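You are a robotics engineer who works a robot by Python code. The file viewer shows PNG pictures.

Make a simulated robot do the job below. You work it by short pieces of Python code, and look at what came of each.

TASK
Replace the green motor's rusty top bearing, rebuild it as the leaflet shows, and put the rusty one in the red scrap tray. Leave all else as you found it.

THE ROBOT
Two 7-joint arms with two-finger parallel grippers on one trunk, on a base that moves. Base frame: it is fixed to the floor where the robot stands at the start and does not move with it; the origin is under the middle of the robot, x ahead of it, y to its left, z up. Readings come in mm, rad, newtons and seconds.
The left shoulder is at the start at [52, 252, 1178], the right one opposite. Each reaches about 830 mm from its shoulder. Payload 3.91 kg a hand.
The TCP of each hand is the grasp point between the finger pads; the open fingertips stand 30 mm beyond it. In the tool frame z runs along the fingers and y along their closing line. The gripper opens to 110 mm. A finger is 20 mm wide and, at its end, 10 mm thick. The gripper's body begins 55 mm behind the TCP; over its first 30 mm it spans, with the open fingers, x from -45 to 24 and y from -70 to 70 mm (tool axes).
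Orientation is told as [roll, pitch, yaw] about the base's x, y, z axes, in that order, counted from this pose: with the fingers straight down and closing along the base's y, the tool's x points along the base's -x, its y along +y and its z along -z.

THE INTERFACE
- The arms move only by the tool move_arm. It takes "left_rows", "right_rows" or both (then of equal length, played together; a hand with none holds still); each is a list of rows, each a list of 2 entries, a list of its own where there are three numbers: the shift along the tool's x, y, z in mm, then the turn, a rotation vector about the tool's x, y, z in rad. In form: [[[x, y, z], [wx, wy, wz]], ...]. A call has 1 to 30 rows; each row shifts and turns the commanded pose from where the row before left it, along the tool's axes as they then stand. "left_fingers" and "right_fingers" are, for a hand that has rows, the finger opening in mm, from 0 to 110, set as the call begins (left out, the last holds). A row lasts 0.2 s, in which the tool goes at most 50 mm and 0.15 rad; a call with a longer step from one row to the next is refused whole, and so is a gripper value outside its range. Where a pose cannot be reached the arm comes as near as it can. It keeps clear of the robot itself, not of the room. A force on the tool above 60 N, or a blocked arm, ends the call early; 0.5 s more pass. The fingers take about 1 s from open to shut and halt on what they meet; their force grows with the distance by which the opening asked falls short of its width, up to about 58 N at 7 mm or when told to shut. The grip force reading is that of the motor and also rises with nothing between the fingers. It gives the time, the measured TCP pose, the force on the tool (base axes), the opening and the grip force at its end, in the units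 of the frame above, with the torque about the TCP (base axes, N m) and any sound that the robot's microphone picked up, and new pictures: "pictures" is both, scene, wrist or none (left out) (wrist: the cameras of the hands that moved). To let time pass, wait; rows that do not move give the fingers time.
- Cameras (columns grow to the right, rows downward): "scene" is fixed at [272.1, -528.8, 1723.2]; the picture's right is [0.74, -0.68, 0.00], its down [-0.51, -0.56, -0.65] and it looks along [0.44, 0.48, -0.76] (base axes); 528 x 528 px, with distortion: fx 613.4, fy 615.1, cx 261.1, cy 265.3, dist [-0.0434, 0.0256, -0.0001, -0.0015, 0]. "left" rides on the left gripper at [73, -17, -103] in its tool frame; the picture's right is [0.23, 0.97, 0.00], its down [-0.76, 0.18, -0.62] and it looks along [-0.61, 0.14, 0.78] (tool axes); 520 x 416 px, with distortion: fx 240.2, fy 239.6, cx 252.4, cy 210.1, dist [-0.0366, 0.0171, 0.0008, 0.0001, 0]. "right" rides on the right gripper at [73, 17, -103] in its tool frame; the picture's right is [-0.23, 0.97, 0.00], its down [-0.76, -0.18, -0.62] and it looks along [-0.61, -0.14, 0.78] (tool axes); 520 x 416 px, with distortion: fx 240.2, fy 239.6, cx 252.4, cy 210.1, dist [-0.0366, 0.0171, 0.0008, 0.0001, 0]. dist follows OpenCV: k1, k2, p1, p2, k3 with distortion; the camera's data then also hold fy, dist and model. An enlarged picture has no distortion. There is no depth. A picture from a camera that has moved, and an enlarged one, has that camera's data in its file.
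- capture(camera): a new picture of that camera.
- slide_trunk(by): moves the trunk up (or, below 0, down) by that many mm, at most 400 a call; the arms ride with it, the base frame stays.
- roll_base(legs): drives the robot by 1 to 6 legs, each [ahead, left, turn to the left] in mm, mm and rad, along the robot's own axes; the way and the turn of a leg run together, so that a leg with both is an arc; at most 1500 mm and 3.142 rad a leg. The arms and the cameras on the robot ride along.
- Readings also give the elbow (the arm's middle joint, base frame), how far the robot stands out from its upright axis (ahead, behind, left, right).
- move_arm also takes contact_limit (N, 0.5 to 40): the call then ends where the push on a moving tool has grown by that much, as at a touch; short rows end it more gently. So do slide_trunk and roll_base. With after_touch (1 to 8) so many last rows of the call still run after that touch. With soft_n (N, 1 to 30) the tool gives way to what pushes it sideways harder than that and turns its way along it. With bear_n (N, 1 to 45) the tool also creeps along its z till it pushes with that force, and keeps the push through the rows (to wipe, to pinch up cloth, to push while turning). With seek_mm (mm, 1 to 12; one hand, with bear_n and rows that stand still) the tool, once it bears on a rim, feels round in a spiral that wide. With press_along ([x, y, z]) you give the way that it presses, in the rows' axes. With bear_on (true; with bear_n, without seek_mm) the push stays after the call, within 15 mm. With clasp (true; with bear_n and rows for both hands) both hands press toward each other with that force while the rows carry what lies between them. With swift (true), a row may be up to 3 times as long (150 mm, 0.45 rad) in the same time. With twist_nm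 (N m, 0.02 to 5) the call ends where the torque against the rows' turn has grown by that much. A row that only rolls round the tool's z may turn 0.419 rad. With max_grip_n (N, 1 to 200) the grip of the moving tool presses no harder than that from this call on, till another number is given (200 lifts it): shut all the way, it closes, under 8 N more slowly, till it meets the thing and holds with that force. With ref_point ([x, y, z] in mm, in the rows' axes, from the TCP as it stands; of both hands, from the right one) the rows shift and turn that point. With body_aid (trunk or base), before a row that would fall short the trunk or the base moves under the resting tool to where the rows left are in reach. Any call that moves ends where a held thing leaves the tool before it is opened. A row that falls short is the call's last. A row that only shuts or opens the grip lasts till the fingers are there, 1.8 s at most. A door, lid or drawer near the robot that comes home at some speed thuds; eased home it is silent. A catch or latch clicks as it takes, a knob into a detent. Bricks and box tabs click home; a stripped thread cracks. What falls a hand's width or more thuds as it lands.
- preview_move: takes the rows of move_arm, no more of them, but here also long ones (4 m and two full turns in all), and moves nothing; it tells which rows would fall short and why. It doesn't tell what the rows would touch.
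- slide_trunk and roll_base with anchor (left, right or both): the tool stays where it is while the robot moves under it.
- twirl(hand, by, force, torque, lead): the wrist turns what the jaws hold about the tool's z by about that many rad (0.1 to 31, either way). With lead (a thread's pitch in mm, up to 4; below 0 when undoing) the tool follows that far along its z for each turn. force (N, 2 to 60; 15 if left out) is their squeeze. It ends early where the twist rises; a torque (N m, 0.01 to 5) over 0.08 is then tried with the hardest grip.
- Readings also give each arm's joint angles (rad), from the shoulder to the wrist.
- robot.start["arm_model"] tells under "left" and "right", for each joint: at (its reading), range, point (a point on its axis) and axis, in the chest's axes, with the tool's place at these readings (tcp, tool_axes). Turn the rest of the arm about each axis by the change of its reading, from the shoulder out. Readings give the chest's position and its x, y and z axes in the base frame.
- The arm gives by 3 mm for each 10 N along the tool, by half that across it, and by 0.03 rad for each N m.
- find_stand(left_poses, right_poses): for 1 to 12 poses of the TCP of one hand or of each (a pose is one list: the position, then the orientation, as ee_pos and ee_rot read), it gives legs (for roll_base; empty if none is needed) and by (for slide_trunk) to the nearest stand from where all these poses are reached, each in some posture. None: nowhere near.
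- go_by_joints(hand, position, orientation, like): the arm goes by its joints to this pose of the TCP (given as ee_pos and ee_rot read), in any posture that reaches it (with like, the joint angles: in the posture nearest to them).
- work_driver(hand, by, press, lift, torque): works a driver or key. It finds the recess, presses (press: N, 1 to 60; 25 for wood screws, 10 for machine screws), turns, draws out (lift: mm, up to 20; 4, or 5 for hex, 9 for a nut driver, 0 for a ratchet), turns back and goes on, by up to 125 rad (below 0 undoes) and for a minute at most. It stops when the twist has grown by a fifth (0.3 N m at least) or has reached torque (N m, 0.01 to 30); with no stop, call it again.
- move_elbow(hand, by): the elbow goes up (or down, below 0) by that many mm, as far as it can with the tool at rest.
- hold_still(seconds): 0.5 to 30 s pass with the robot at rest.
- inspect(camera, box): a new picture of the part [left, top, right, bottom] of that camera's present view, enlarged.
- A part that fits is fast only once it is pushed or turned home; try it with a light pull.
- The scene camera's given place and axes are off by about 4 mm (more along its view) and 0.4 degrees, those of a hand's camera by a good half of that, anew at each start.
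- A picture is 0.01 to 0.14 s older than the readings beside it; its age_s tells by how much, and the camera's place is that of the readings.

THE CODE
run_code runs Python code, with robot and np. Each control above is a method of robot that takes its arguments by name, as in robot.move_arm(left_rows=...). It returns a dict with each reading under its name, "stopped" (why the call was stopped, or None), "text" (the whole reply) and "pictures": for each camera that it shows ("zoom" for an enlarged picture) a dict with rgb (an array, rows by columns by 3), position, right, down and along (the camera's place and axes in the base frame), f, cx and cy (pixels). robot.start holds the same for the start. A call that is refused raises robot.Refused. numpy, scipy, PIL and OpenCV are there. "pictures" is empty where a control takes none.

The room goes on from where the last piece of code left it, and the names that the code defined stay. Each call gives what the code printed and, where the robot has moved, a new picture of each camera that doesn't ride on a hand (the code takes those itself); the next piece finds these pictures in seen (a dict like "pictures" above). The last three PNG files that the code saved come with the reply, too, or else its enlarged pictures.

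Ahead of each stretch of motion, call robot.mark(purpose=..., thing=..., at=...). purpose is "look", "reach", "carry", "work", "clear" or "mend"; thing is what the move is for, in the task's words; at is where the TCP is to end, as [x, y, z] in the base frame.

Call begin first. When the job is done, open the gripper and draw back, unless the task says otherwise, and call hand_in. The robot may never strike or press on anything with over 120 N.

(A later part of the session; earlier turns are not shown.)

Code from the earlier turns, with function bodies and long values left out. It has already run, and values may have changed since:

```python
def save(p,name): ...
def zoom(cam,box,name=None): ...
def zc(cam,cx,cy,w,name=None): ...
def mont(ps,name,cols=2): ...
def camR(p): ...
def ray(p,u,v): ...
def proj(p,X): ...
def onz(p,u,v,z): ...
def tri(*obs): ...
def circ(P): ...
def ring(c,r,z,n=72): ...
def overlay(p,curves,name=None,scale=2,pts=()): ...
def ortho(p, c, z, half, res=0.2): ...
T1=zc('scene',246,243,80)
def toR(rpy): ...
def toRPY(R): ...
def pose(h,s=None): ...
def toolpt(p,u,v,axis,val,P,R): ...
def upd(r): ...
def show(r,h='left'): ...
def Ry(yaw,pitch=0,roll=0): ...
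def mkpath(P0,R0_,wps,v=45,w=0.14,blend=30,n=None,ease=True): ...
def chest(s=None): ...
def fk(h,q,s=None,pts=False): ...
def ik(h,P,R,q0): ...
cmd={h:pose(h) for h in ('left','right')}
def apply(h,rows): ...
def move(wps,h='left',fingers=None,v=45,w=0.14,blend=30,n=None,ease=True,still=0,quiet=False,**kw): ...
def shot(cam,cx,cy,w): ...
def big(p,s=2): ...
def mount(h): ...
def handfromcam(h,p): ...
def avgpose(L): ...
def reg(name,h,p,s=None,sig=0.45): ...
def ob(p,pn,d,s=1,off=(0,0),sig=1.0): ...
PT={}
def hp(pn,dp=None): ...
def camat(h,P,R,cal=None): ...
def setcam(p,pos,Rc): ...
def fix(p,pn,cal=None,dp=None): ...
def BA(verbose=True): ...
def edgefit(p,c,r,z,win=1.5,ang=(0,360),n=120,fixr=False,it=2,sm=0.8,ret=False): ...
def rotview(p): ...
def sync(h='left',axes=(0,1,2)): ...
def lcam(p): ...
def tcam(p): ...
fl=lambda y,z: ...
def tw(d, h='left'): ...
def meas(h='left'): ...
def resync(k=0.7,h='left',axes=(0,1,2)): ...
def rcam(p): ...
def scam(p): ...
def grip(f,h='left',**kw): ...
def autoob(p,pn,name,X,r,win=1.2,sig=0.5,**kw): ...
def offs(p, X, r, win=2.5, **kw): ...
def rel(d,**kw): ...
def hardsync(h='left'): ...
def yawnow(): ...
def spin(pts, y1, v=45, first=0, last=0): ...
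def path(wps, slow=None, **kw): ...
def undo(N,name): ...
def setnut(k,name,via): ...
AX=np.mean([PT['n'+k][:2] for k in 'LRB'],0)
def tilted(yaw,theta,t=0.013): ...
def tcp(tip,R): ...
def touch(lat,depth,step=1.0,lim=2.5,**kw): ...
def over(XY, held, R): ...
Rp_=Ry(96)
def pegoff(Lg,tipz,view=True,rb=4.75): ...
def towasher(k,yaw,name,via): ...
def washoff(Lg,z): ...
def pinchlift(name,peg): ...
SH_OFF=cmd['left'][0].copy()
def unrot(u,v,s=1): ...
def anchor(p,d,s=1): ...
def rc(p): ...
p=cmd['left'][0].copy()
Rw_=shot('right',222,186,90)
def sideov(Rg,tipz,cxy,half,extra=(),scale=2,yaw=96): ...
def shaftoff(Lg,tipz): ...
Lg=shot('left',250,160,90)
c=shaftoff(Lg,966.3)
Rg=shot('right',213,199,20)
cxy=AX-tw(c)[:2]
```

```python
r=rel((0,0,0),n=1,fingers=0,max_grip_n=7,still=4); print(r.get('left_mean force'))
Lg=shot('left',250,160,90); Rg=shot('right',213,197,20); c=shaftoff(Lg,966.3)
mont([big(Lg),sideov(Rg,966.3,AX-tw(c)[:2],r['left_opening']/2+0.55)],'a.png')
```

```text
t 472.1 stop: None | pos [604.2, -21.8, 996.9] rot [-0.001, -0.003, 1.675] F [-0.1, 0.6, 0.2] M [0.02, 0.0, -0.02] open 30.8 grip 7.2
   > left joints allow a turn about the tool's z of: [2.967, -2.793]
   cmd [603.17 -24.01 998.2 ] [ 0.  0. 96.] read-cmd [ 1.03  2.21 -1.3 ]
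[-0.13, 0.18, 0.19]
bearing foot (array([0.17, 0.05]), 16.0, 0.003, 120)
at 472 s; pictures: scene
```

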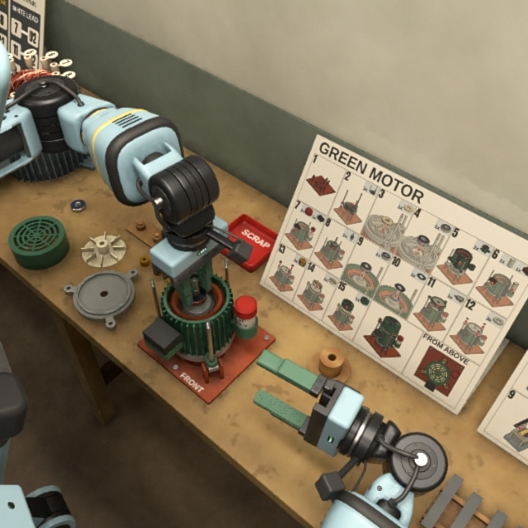

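View /workdir/runs/start0/a.png

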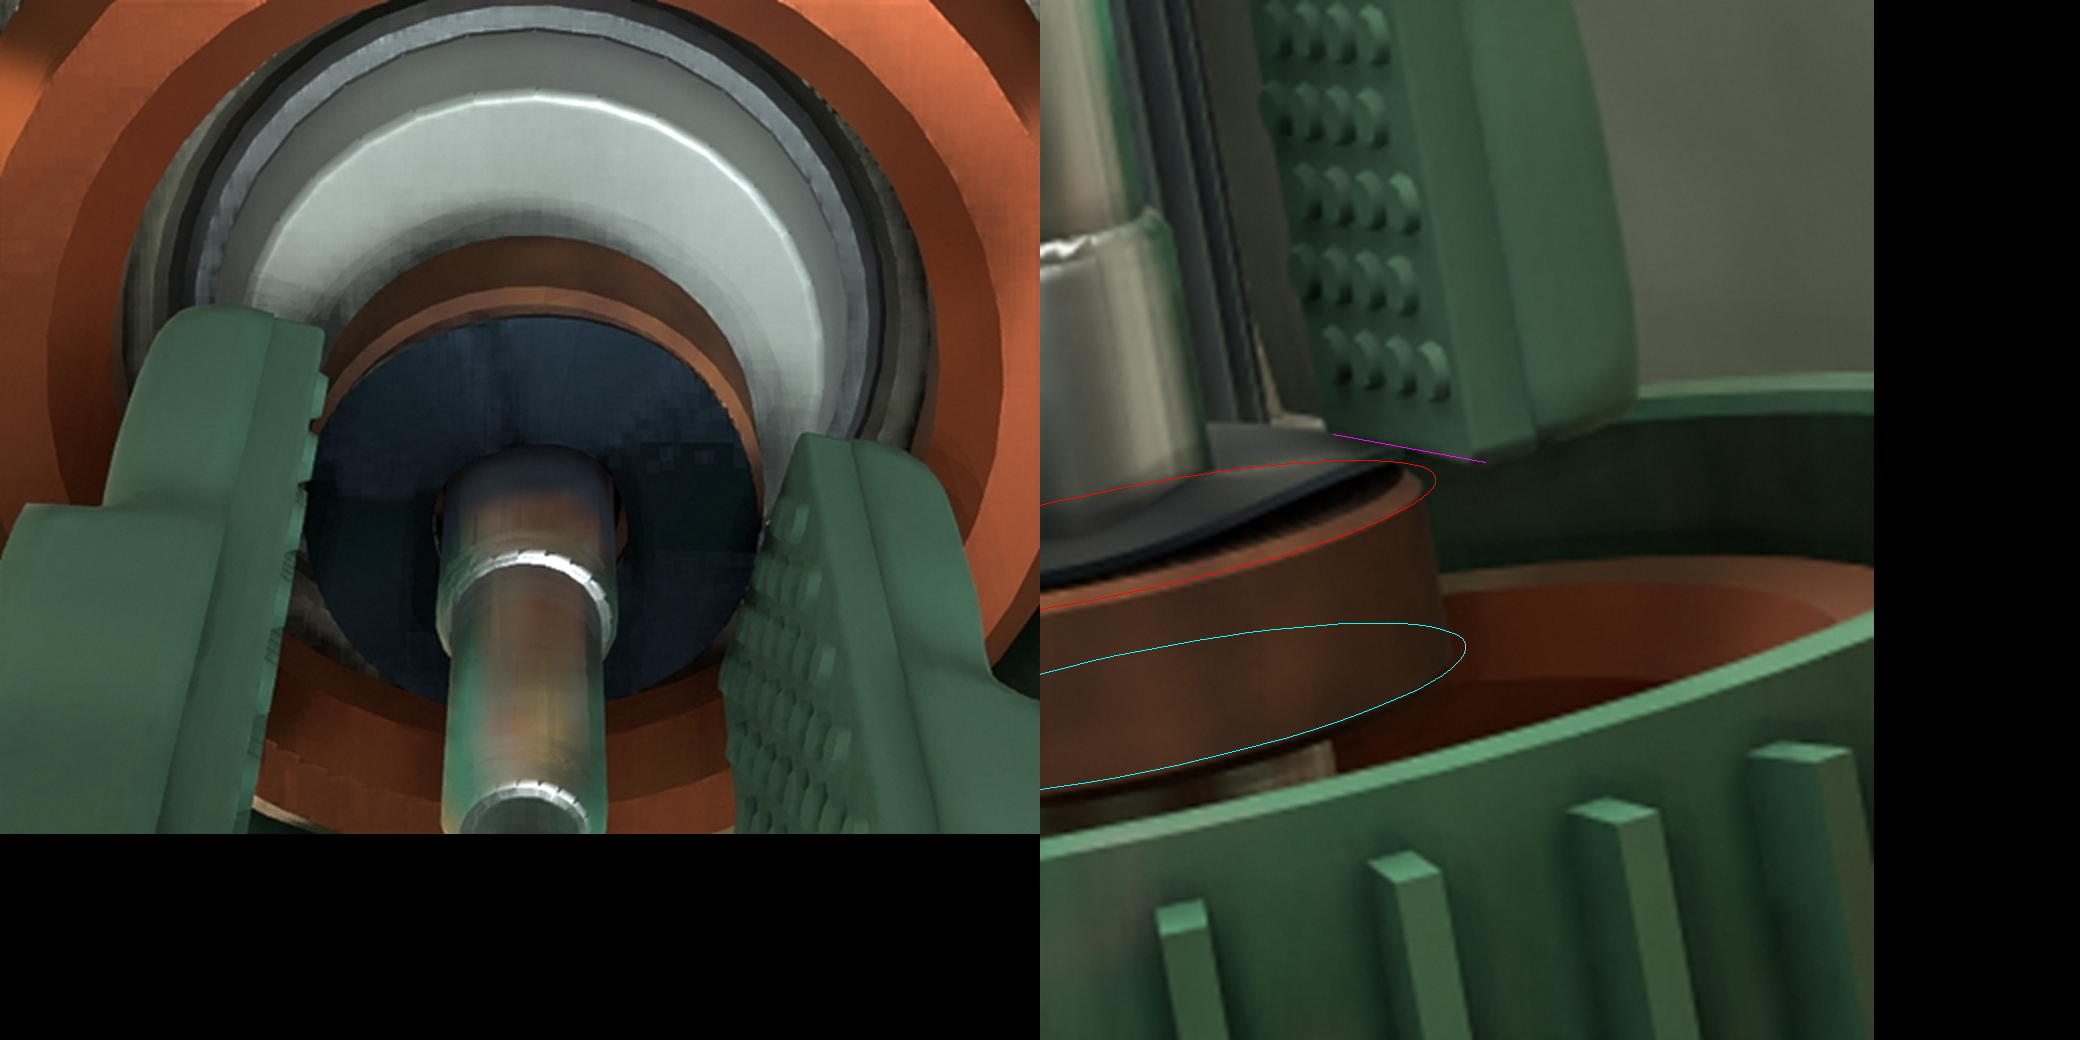

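```python
r=rel((0,0,0.9),n=4,ease=False,still=2); print(r.get('left_mean force'))
Lg=shot('left',250,160,90); Rg=shot('right',213,197,20); c=shaftoff(Lg,966.8)
mont([Lg,sideov(Rg,966.3,AX-tw(c)[:2],r['left_opening']/2+0.55,scale=1)],'b.png')
```

```text
t 473.4 stop: None | pos [602.3, -23.6, 998.2] rot [-0.001, -0.003, 1.675] F [1.0, -0.4, 0.4] M [0.03, -0.01, 0.01] open 30.8 grip 7.8
   > left joints allow a turn about the tool's z of: [2.967, -2.793]
   cmd [603.17 -24.01 999.1 ] [ 0.  0. 96.] read-cmd [-0.87  0.41 -0.9 ]
[0.09, 0.39, 0.06]
bearing foot (array([ 0.59, -0.61]), 16.0, 0.003, 120)
at 473 s; pictures: scene, b.png
```

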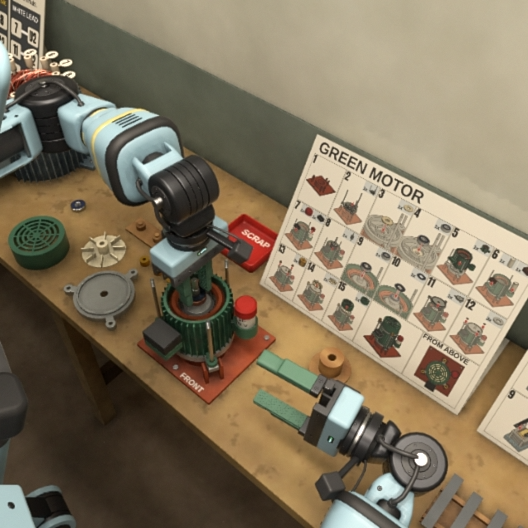

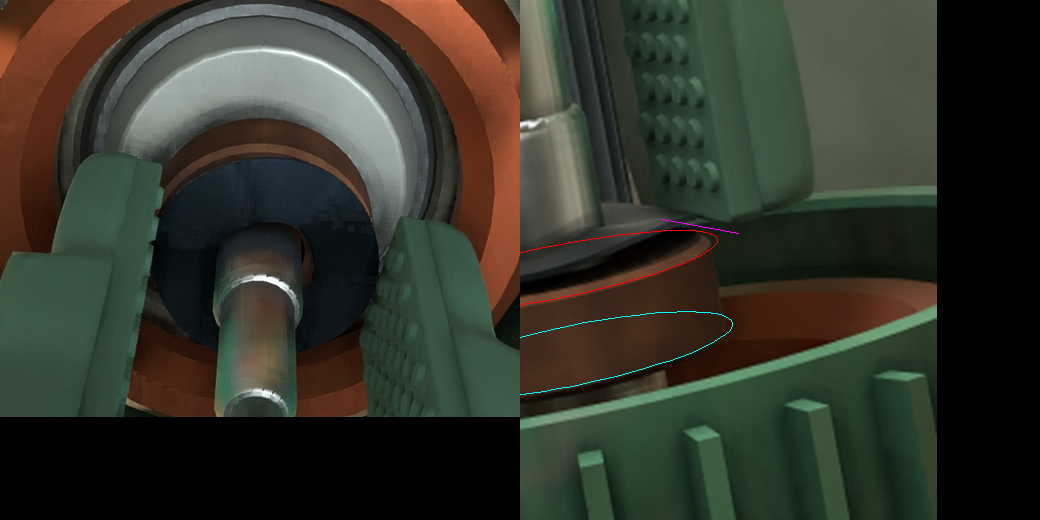

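```python
robot.mark(purpose='carry',thing='wave washer',at=[*PT['p4'][:2],866])
p=cmd['left'][0]+tw((0.1,-0.3,0))
r=move([(p+[0,0,2],None),(p+[0,0,18],None)],v=2.5,blend=0.1,contact_limit=6,ease=False)
Lg=shot('left',250,160,90); Rg=shot('right',225,190,44)
mont([Lg,rotview(Rg)],'b.png')
```

```text
t 475.5 stop: None | pos [603.2, -24.0, 1015.0] rot [-0.001, -0.003, 1.675] F [-1.0, -0.8, 0.3] M [0.01, 0.0, -0.02] open 30.8 grip 7.6
   > left joints allow a turn about the tool's z of: [2.967, -2.793]
   cmd [ 603.46  -23.88 1017.1 ] [ 0.  0. 96.] read-cmd [-0.26 -0.12 -2.1 ]
at 476 s; pictures: scene, b.png
```

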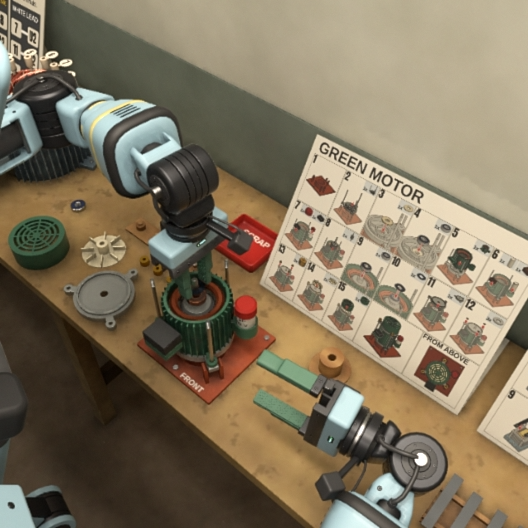

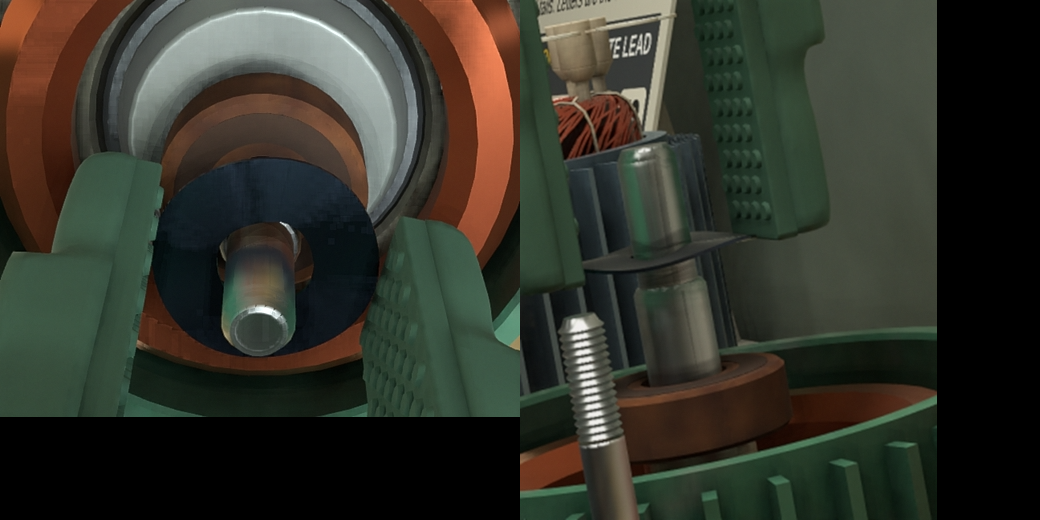

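```python
p=cmd['left'][0]+tw((0,-0.3,0))
r=move([(p+[0,0,2],None),(p+[0,0,24],None)],v=3.5,blend=0.1,contact_limit=6,ease=False)
if not r['stopped']:
    Lg=shot('left',250,160,90); t=tcam(Lg); a=edgefit(t,(0,0),15.2,1.0,1.5); print(a); WW=a[0]
    xy=over(PT['p4'],WW,Rp_); p=cmd['left'][0].copy()
    r=path([(p+[0,0,10],None),([680,190,1030],Rp_),([*xy,930],None),([*xy,890],None)],slow=[*xy,876],blend=40,v=30)
    Lg2=shot('left',250,155,70); tz=lcam(Lg2)['hand'][0][2]-30; t=tcam(Lg2)
    a=edgefit(t,(0,0),9.9,824.3-tz,2.0,ang=(140,230),fixr=True,it=3); print(tz,a)
    mont([Lg,overlay(t,[ring(a[0],9.9,824.3-tz),ring(a[0],9.9,835-tz),ring(a[0],4.9,838.5-tz),ring(WW,6.5,1)],scale=1)],'b.png')
```

```text
t 477.3 stop: None | pos [603.2, -24.9, 1039.5] rot [0.001, -0.003, 1.675] F [-0.7, -0.6, -0.4] M [0.02, 0.0, -0.02] open 30.8 grip 7.3
   > left joints allow a turn about the tool's z of: [2.967, -2.793]
   cmd [ 603.76  -23.85 1041.1 ] [ 0.  0. 96.] read-cmd [-0.56 -1.05 -1.6 ]
(array([0.58, 0.13]), 15.41, 0.202, 110)
t 481.4 stop: None | pos [695.5, 233.9, 874.7] rot [-0.001, -0.003, 1.675] F [-0.1, -0.3, -0.8] M [0.02, 0.01, -0.03] open 30.8 grip 7.5
   > left joints allow a turn about the tool's z of: [2.443, -3.491]
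   cmd [695.23 233.62 876.  ] [ 0.  0. 96.] read-cmd [ 0.27  0.28 -1.3 ] elbow [482.8, 454.0, 1121.3] rows 19
845.2067305134808 (array([0.38, 0.26]), 9.9, 0.065, 120)
at 481 s; pictures: scene, b.png
```

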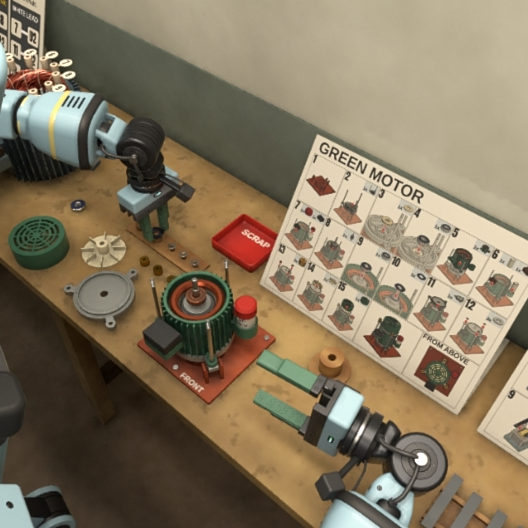

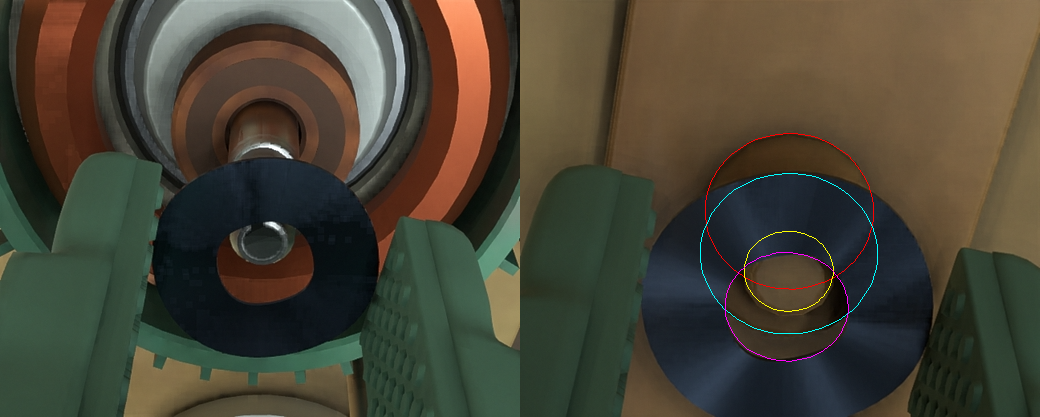

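```python
r=touch((0,0),9.6,step=1.5,lim=3)
Lg=shot('left',250,160,80); Sg=shot('scene',158,236,30)
mont([Lg,Sg],'b.png'); print(lcam(Lg)['hand'][0])
```

```text
t 483.6 stop: stopped in row 7 (left hand): the force on the tool changed by as much as was asked; the commanded pose now lies on the row's line, as far along as the tool got | pos [694.5, 233.3, 866.5] rot [-0.001, -0.003, 1.675] F [-0.4, -0.1, -0.3] M [0.04, -0.01, 0.01] open 30.8 grip 7.3
   > left joints allow a turn about the tool's z of: [2.443, -3.491]
   > stopped in row 7 (left hand): the force on the tool changed by as much as was asked; the commanded pose now lies on the row's line, as far along as the tool got
   cmd [695.23 233.62 866.4 ] [ 0.  0. 96.] read-cmd [-0.73 -0.32  0.1 ]
   resync [693.9  232.85 866.09] -> [695.23 233.62 866.09]
[693.9  232.85 866.09]
at 484 s; pictures: scene, b.png
```

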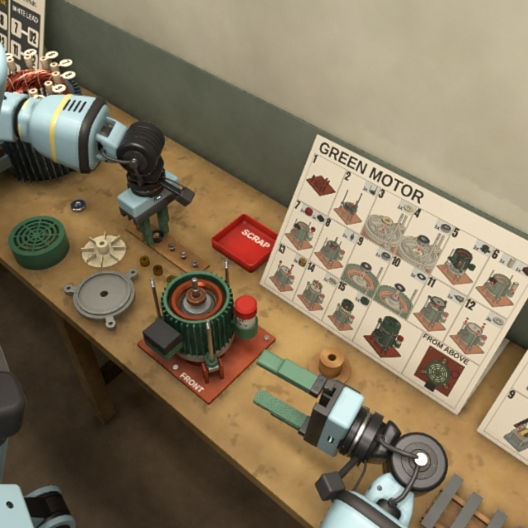

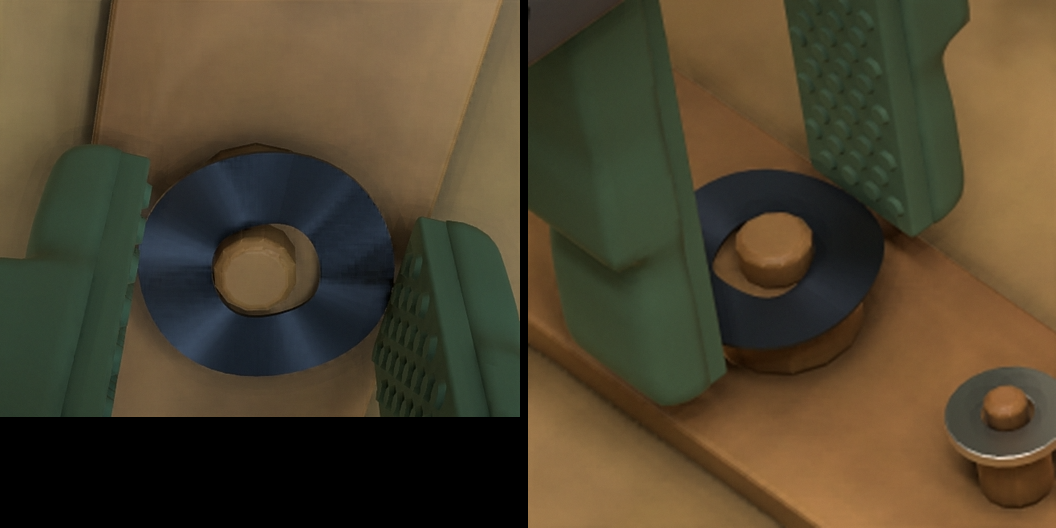

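```python
robot.mark(purpose='clear',thing='wave washer',at=(cmd['left'][0]+[0,0,30]).tolist())
grip(40)
robot.mark(purpose='reach',thing='rusty top bearing',at=[*AX,988.5])
p=cmd['left'][0].copy()
move([(p+[0,0,14],None)],v=8)
r=path([(p+[0,0,60],None),([670,170,1058],None),([*AX,1062],Ry(96)),([*AX,1010],None)],slow=[*AX,990],blend=40)
Lg=shot('left',250,165,100); Rg=shot('right',210,192,50); tz=lcam(Lg)['hand'][0][2]-30; print(tz)
t=tcam(Lg); print(edgefit(t,(0,0),15.9,965.7-tz,1.5,ang=(120,250)))
mont([Lg,rotview(Rg)],'b.png')
```

```text
t 484.2 stop: None | pos [694.5, 233.3, 866.5] rot [-0.001, -0.003, 1.675] F [-0.3, 0.6, -0.6] M [-0.01, 0.01, 0.01] open 40.6 grip 0.2
   > left joints allow a turn about the tool's z of: [2.443, -3.491]
t 485.3 stop: None | pos [694.9, 232.7, 881.3] rot [-0.001, -0.003, 1.675] F [-0.3, -0.4, 0.3] M [-0.01, 0.0, 0.01] open 40.6 grip 0.1
   > left joints allow a turn about the tool's z of: [2.443, -3.491]
   cmd [695.23 233.62 880.09] [ 0.  0. 96.] read-cmd [-0.33 -0.92  1.21]
t 488.9 stop: None | pos [601.7, -23.2, 989.7] rot [-0.001, -0.003, 1.675] F [0.0, -0.2, 0.2] M [0.03, -0.01, 0.0] open 40.6 grip 0.1
   > left joints allow a turn about the tool's z of: [2.967, -2.967]
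   cmd [603.21 -23.41 990.  ] [ 0.  0. 96.] read-cmd [-1.51  0.21 -0.3 ] elbow [575.5, 281.6, 1157.6] rows 17
960.1486192766307
(array([-0.34, -0.91]), 15.89, 0.003, 116)
at 489 s; pictures: scene, b.png
```

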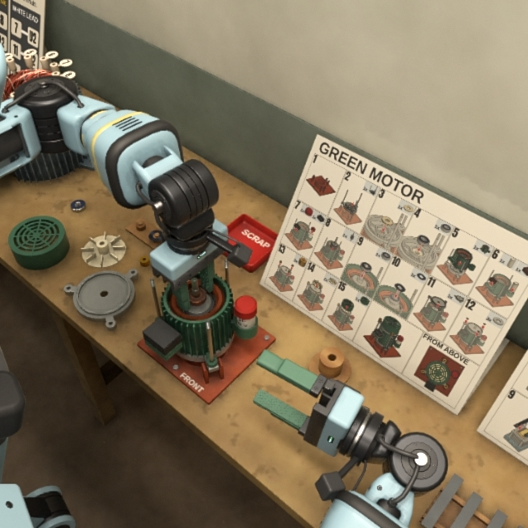

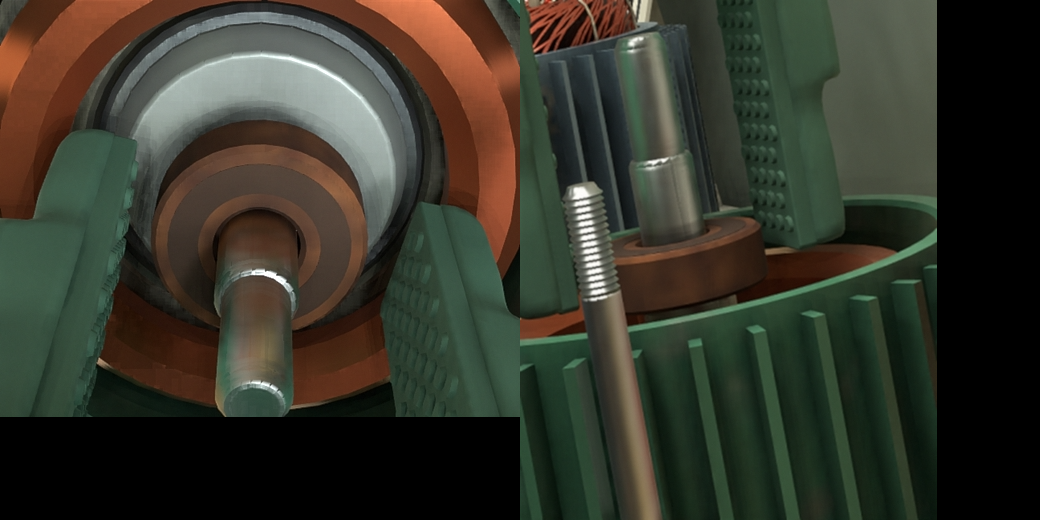

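```python
r=rel((-0.2,-0.6,-1.6),n=2,fingers=0,max_grip_n=35,still=3); print(r.get('left_mean force'))
Lb0=shot('left',250,165,100); B_ON=meas()[0]; print(B_ON)
robot.mark(purpose='work',thing='rusty top bearing',at=(B_ON+[0,0,55]).tolist())
r=move([(cmd['left'][0]+[0,0,9],None)],v=1.5,contact_limit=25,ease=False)
Lg=shot('left',250,165,100); Rg=shot('right',210,192,50)
mont([Lg,rotview(Rg)],'b.png')
```

```text
t 490.5 stop: None | pos [602.0, -23.6, 989.3] rot [-0.001, -0.003, 1.675] F [0.3, 1.1, 3.4] M [0.02, 0.02, 0.02] open 30.8 grip 31.8
   > left joints allow a turn about the tool's z of: [2.967, -2.967]
   cmd [603.82 -23.54 988.4 ] [ 0.  0. 96.] read-cmd [-1.82 -0.06  0.9 ]
[0.54, 0.58, 2.6]
[602.83 -24.   989.8 ]
t 491.9 stop: None | pos [602.9, -23.1, 998.2] rot [-0.001, -0.001, 1.675] F [-0.3, -0.3, -0.3] M [0.0, 0.02, 0.03] open 30.8 grip 32.3
   > left joints allow a turn about the tool's z of: [2.967, -2.793]
   cmd [603.82 -23.54 997.4 ] [ 0.  0. 96.] read-cmd [-0.92  0.44  0.8 ]
at 492 s; pictures: scene, b.png
```

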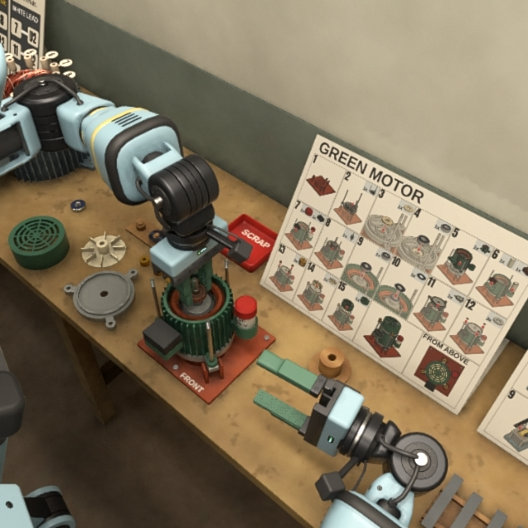

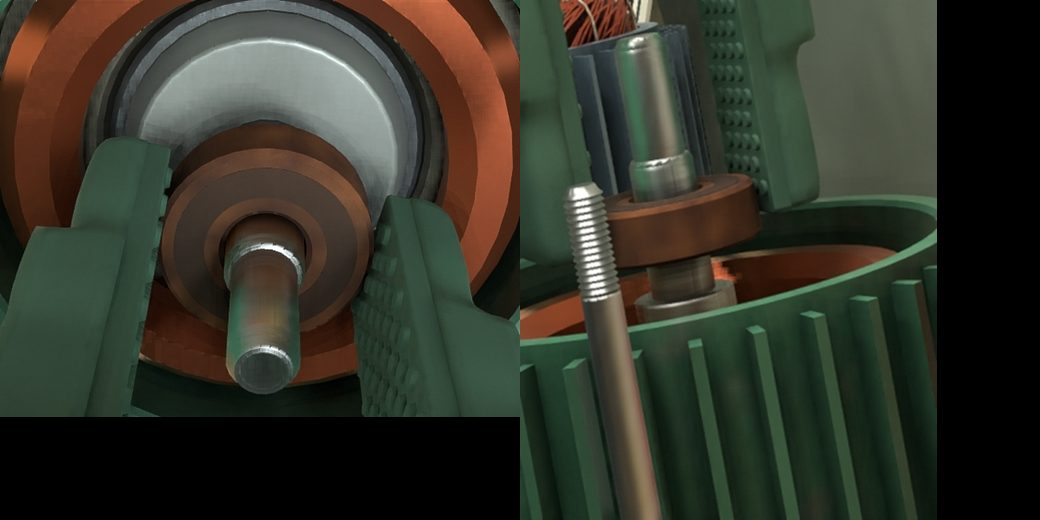

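```python
q=scam(T1); TC=np.array([onz(q,u,v-528,842) for u,v in ((35,765),(247,598),(298,944))]); print(TC,(TC[1]+TC[2])/2)
robot.mark(purpose='carry',thing='rusty top bearing',at=[805,110,857])
r=move([(cmd['left'][0]+[0,0,46],None)],v=4,contact_limit=8,ease=False)
if not r['stopped']:
    p=cmd['left'][0].copy()
    r=path([(p+[5,10,8],None),([740,125,1020],Ry(30)),([803,113,940],Ry(6.5)),([803,113,885],None)],blend=40,v=35)
    Lg=shot('left',255,150,260); Sg=shot('scene',246,225,110)
    t=lcam(Lg)
    mont([Lg,Sg],'b.png')
```

```text
[[765.58 149.43 842.  ]
 [859.59 160.27 842.  ]
 [776.24  43.58 842.  ]] [817.91 101.93 842.  ]
t 494.8 stop: None | pos [603.8, -23.5, 1041.6] rot [-0.001, -0.003, 1.675] F [0.1, -0.2, -0.5] M [0.0, 0.01, -0.03] open 30.8 grip 31.8
   > left joints allow a turn about the tool's z of: [2.967, -2.793]
   cmd [ 603.82  -23.54 1043.4 ] [ 0.  0. 96.] read-cmd [-0.02  0.04 -1.8 ]
t 498.4 stop: None | pos [803.6, 115.5, 886.6] rot [0.005, -0.004, 0.117] F [0.2, 0.9, 0.3] M [-0.03, 0.02, -0.01] open 30.8 grip 31.9
   > left joints allow a turn about the tool's z of: [0.698, -5.236]
   cmd [803. 113. 885.] [0.  0.  6.5] read-cmd [0.6 2.5 1.6] elbow [563.0, 308.6, 1112.3] rows 16
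at 498 s; pictures: scene, b.png
```

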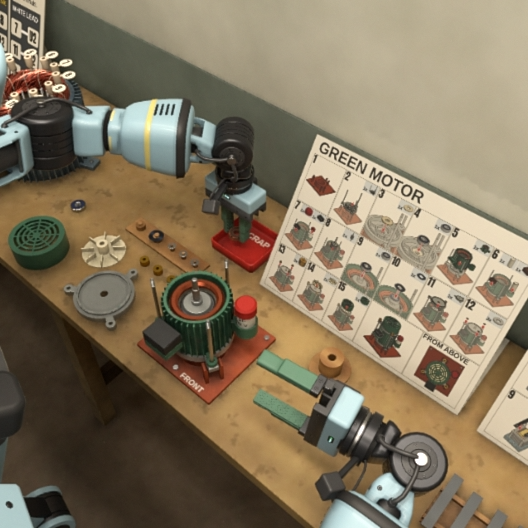

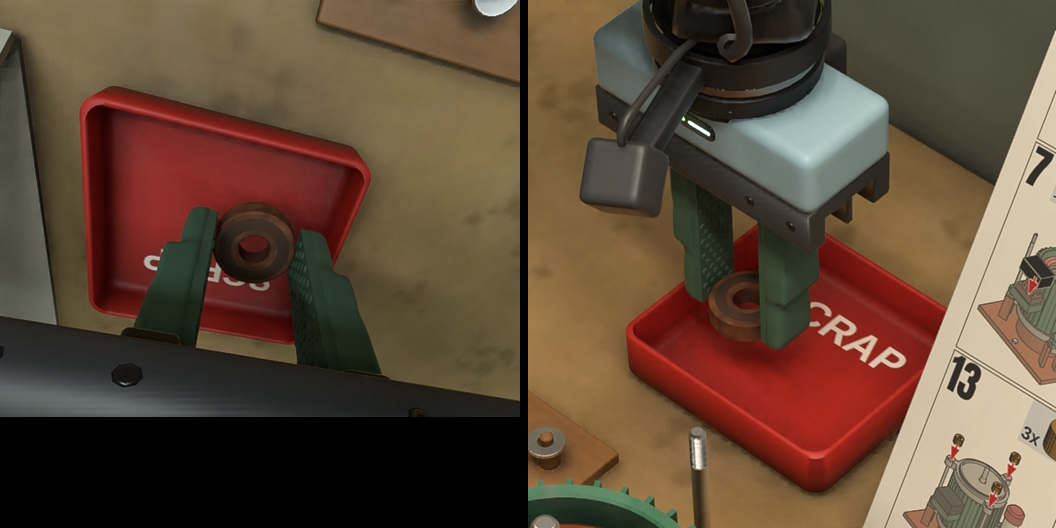

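```python
r=move([([804,109,864],None),([804,109,848],None)],v=4,blend=3,ease=False,contact_limit=3); sync(axes=(2,)); resync(0.7)
if r['stopped'] and cmd['left'][0][2]<860:
    robot.mark(purpose='clear',thing='rusty top bearing',at=(cmd['left'][0]+[0,0,50]).tolist())
    grip(40)
    BN=PT['brg'][:2].copy(); p=cmd['left'][0].copy()
    robot.mark(purpose='reach',thing='new bearing',at=[*BN,853])
    move([(p+[0,0,16],None)],v=9)
    r=path([(p+[0,3,60],None),([720,280,935],Ry(50)),([*BN,915],Ry(96)),([*BN,880],None)],slow=[*BN,866],blend=40,v=40,fingers=46)
    Lg=shot('left',250,160,100); Sg=shot('scene',246,243,80); tz=lcam(Lg)['hand'][0][2]-30; print(tz)
    t=tcam(Lg); print(edgefit(t,(0,0),15.9,829.3-tz,3,it=3))
    mont([Lg,Sg],'b.png')
```

```text
t 500.8 stop: stopped in row 10 (left hand): the force on the tool changed by as much as was asked; the commanded pose now lies on the row's line, as far along as the tool got | pos [802.6, 108.9, 857.3] rot [0.005, -0.002, 0.117] F [0.3, -0.6, 0.4] M [-0.02, 0.03, 0.01] open 30.8 grip 32.3
   > left joints allow a turn about the tool's z of: [0.698, -5.411]
   > stopped in row 10 (left hand): the force on the tool changed by as much as was asked; the commanded pose now lies on the row's line, as far along as the tool got
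   cmd [804. 109. 848.] [0.  0.  6.5] read-cmd [-1.4 -0.1  9.3]
   resync [803.67 108.84 857.02] -> [803.77 108.89 857.1 ]
t 501.3 stop: None | pos [802.6, 108.9, 857.2] rot [0.005, -0.002, 0.117] F [-0.4, 0.5, 1.0] M [-0.02, 0.0, -0.02] open 39.9 grip 0.0
   > left joints allow a turn about the tool's z of: [0.698, -5.411]
t 502.4 stop: None | pos [802.3, 109.7, 872.6] rot [0.005, -0.004, 0.117] F [-0.1, 0.4, 0.0] M [0.02, -0.03, 0.0] open 39.9 grip 0.0
   > left joints allow a turn about the tool's z of: [0.698, -5.236]
   cmd [803.77 108.89 873.1 ] [0.  0.  6.5] read-cmd [-1.47  0.81 -0.5 ]
t 506.6 stop: None | pos [628.8, 425.4, 866.0] rot [0.002, -0.001, 1.676] F [0.9, -0.2, 0.4] M [-0.01, 0.02, 0.0] open 46.0 grip 0.0
   > left joints allow a turn about the tool's z of: [1.92, -3.84]
   cmd [628.6  426.96 866.  ] [ 0.  0. 96.] read-cmd [ 0.2  -1.56  0.  ] elbow [357.4, 535.2, 1158.7] rows 20
835.9950477550518
(array([ 2.1 , -0.47]), 13.44, 0.002, 120)
at 507 s; pictures: scene, b.png
```

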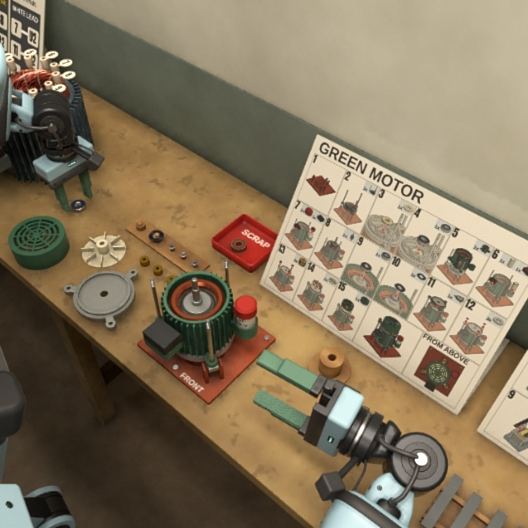

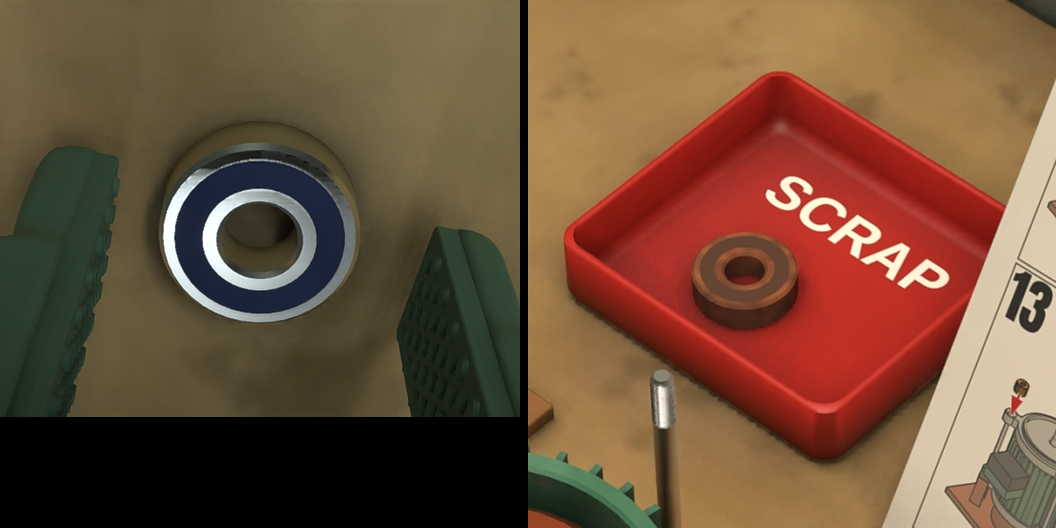

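```python
r=rel((1.3,-0.3,-13),v=5,fingers=40)
r=grip(0,max_grip_n=35)
Lg=shot('left',250,165,70); tz=lcam(Lg)['hand'][0][2]-30; t=tcam(Lg); print(tz)
a=edgefit(t,(0,0),13.4,830-tz,1.5,it=3); b=edgefit(t,a[0],8.9,830-tz,0.8); print(a,b)
robot.mark(purpose='carry',thing='new bearing',at=[*AX,989])
Lnb=Lg; save(Lg,'b.png')
```

```text
t 507.9 stop: None | pos [629.3, 427.2, 853.6] rot [0.002, -0.001, 1.676] F [-0.1, -0.1, 0.0] M [-0.01, -0.03, 0.0] open 39.9 grip 0.0
   > left joints allow a turn about the tool's z of: [1.92, -3.84]
   cmd [628.76 428.29 853.  ] [ 0.  0. 96.] read-cmd [ 0.54 -1.09  0.6 ]
t 508.9 stop: None | pos [629.2, 427.3, 853.5] rot [0.002, -0.001, 1.676] F [0.0, 0.6, 0.7] M [-0.01, -0.01, -0.02] open 30.4 grip 31.9
   > left joints allow a turn about the tool's z of: [1.92, -3.84]
823.2920970259433
(array([-0.24,  0.11]), 13.44, 0.002, 120) (array([-0.27,  0.1 ]), 8.97, 0.002, 120)
at 509 s; pictures: scene, b.png
```

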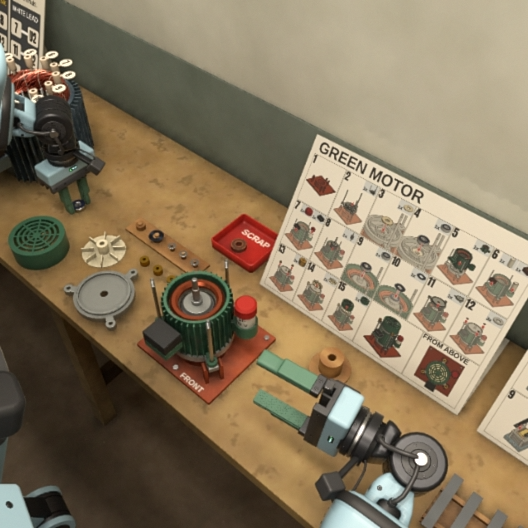

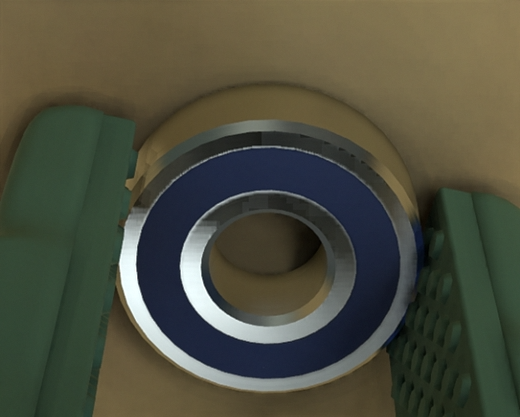

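```python
Bc=np.array([-0.25,0.1]); xy=over(AX,Bc,Rp_); p=cmd['left'][0].copy()
r=path([(p+[0,0,70],None),([620,250,1040],None),([*xy,1075],Rp_),([*xy,1054],None)],slow=[*xy,1039.5],blend=40,v=40)
Lg=shot('left',250,145,110); Rg=shot('right',234,188,56); tz=lcam(Lg)['hand'][0][2]-30; t=tcam(Lg); print(tz,np.degrees(toRPY(lcam(Lg)['hand'][1])))
a=edgefit(t,(0,0),9,956.3-tz,2,ang=(110,250),it=3); print('collar',a)
print(edgefit(t,(0,0),13.4,6.7,1.0))
mont([overlay(t,[ring(a[0],a[1],956.3-tz),ring(a[0],6,956.3-tz),ring(a[0],6,980.3-tz),ring(a[0],4,1002.6-tz)]),rotview(overlay(rc(Rg),[ring(AX,16,tz-2.5),ring(AX,4,1002.6)]))],'b.png')
```

```text
t 513.3 stop: None | pos [604.5, -23.5, 1040.1] rot [0.002, -0.001, 1.676] F [-0.2, 1.4, 0.7] M [0.01, -0.04, -0.04] open 30.4 grip 32.6
   > left joints allow a turn about the tool's z of: [2.967, -2.793]
   cmd [ 603.28  -23.15 1039.5 ] [ 0.  0. 96.] read-cmd [ 1.22 -0.35  0.6 ] elbow [576.6, 279.8, 1179.1] rows 21
1010.1433857115294 [ 0.08 -0.02 95.99]
collar (array([-0.9 ,  1.01]), 8.58, 0.012, 108)
(array([-0.51, -0.04]), 13.58, 0.07, 120)
at 513 s; pictures: scene
```

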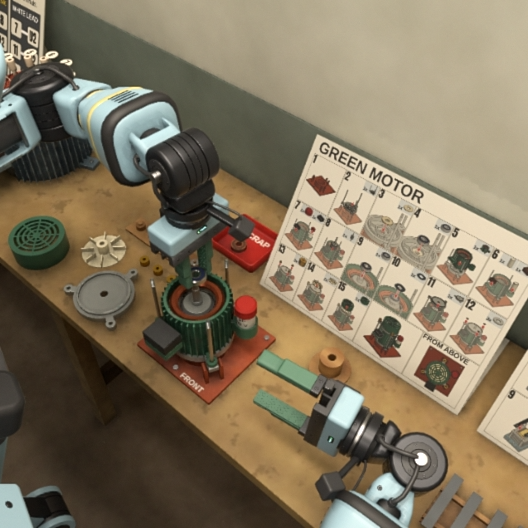

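View /workdir/runs/start0/b.png

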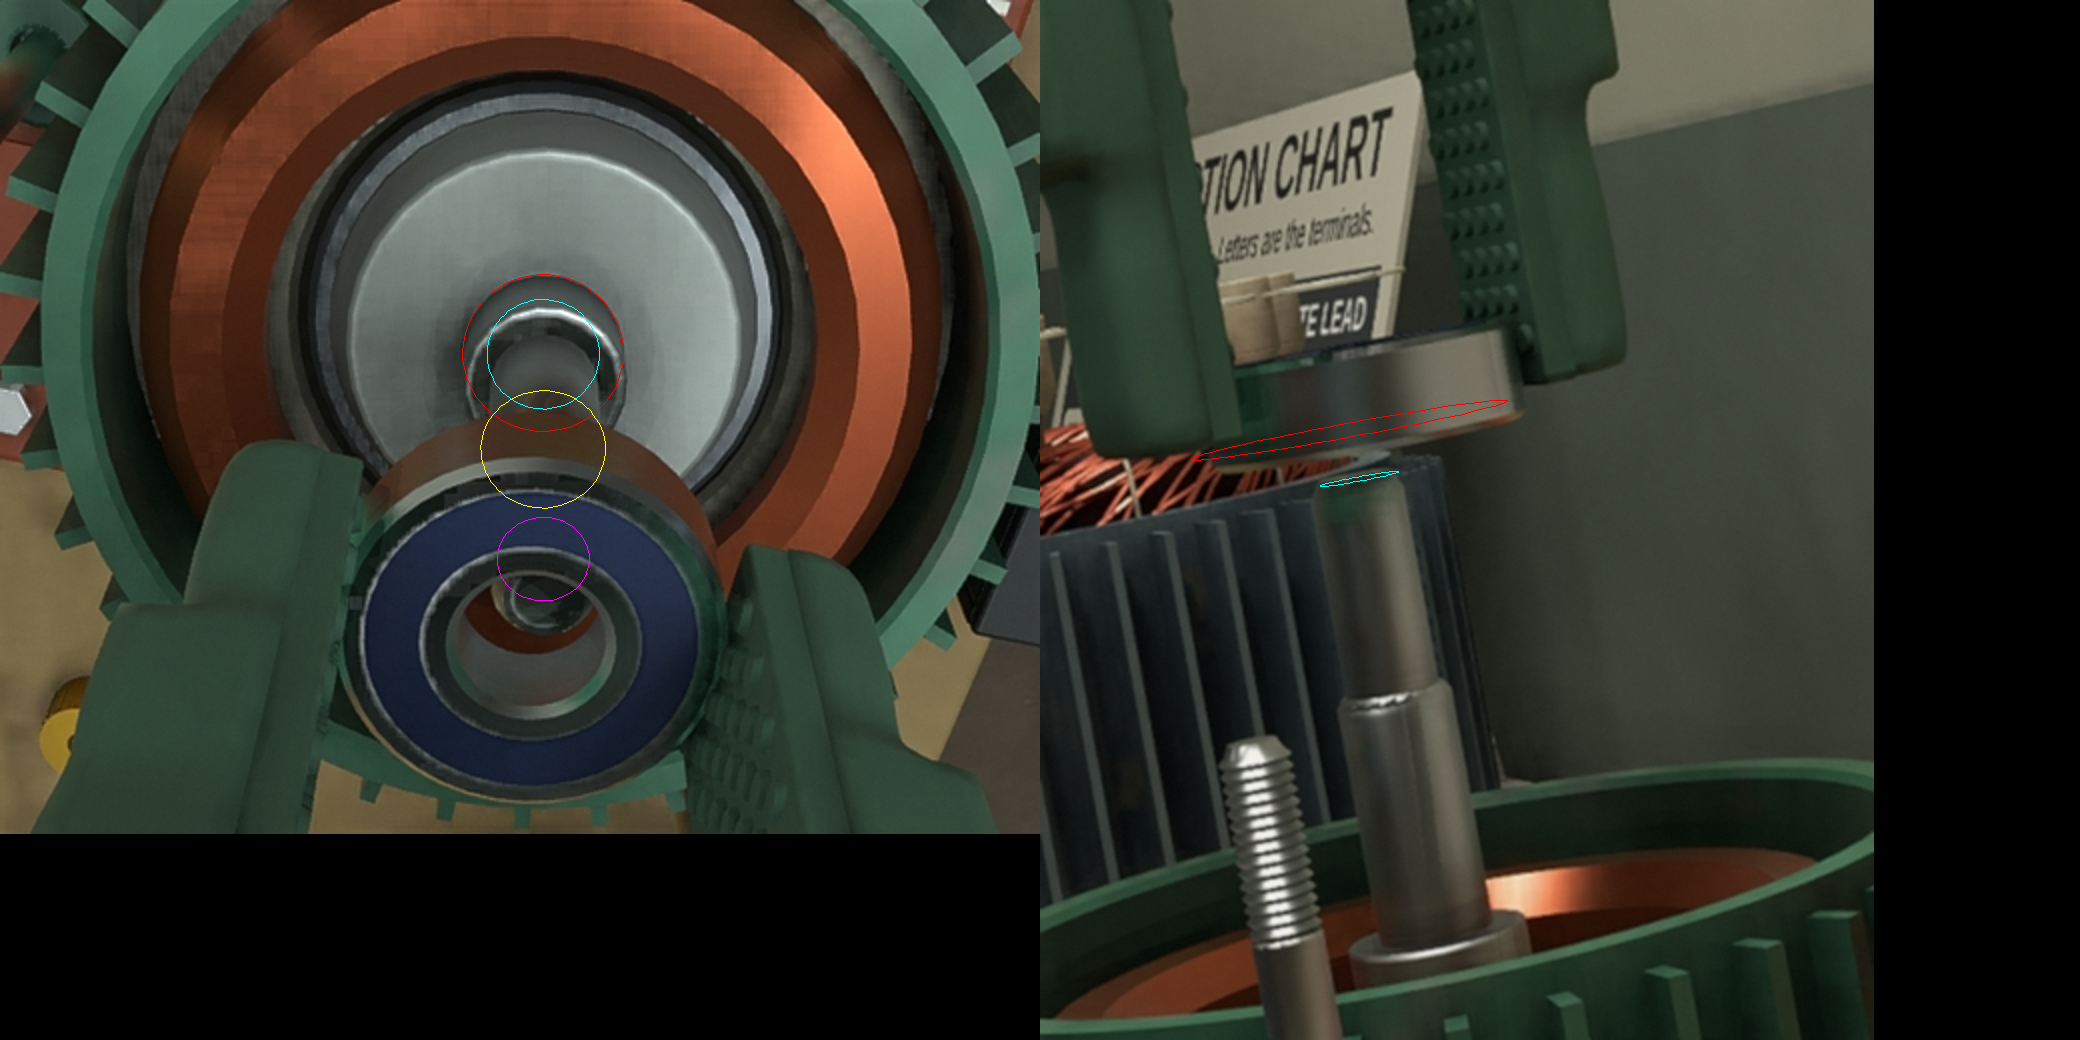

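```python
tz=1008.9; s=onz(t,547/2-.25,592/2-.25,1002.6-tz); print(s)
a=edgefit(t,s[:2],8.5,956.3-tz,1.0,ang=(120,240),fixr=True); print(a)
print('rim',edgefit(t,s[:2],52.5,962-tz,2,ang=(120,250)))
overlay(t,[ring(s,8.5,956.3-tz),ring(s,6,956.3-tz),ring(s,6,980.3-tz),ring(s,4,1002.6-tz)],'c.png')
```

```text
[ 1.41  1.89 -6.3 ]
(array([1.92, 1.84]), 8.5, 0.041, 120)
rim (array([1.67, 1.26]), 51.47, 0.02, 29)
at 513 s; pictures: c.png
```

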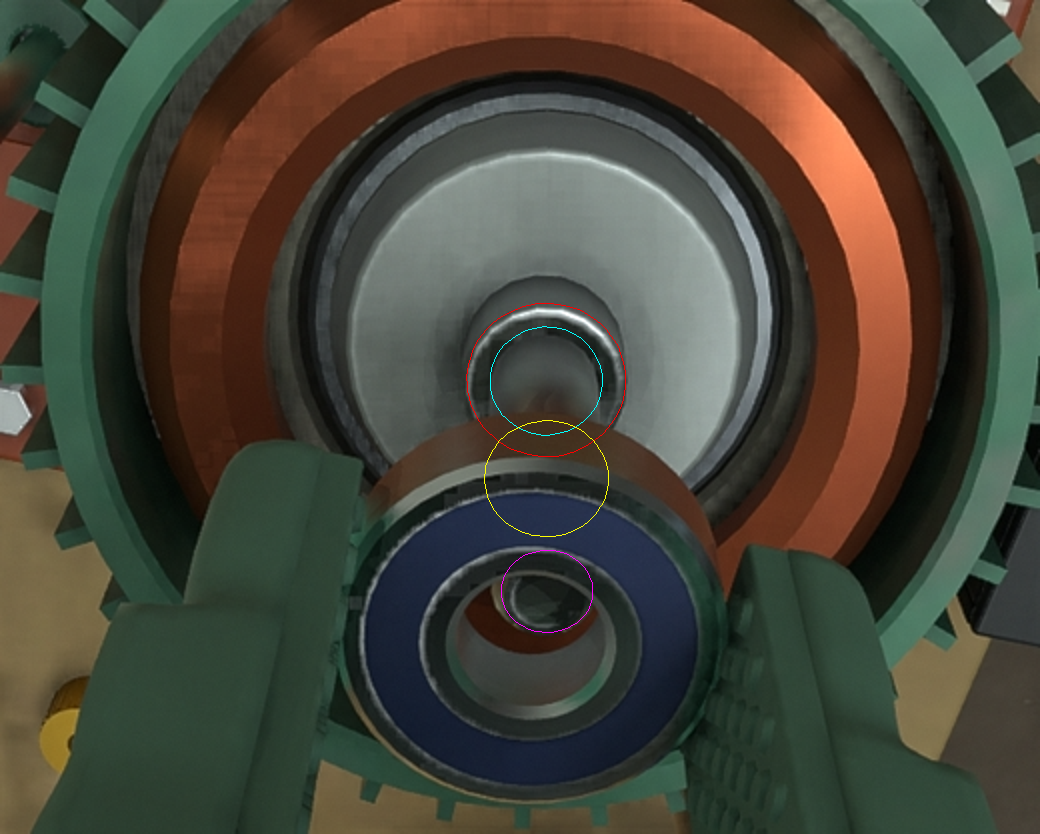

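```python
robot.mark(purpose='work',thing='new bearing',at=[*AX,989.5])
p=cmd['left'][0]+tw((1.5,1.4,0))
r=move([(p-[0,0,1],None),(p-[0,0,54],None)],v=2.6,blend=0.1,ease=False,contact_limit=7)
if r['stopped']: sync(axes=(2,)); resync(1.0,axes=(2,))
Lg=shot('left',250,165,100); Rg=shot('right',212,192,44)
mont([Lg,rotview(overlay(rc(Rg),[ring(AX,16,965.5),ring(AX,16,957.1)],scale=1))],'b.png')
```

```text
t 518.5 stop: stopped in row 22 (left hand): the force on the tool changed by as much as was asked; the commanded pose now lies on the row's line, as far along as the tool got | pos [602.0, -22.6, 991.0] rot [0.0, -0.001, 1.676] F [0.6, -0.9, -0.1] M [0.0, -0.05, 0.02] open 30.4 grip 31.9
   > left joints allow a turn about the tool's z of: [2.967, -2.967]
   > stopped in row 22 (left hand): the force on the tool changed by as much as was asked; the commanded pose now lies on the row's line, as far along as the tool got
   cmd [601.73 -21.8  985.5 ] [ 0.  0. 96.] read-cmd [ 0.27 -0.8   5.5 ]
   resync [602.36 -23.28 990.12] -> [601.73 -21.8  990.12]
at 518 s; pictures: scene, b.png
```

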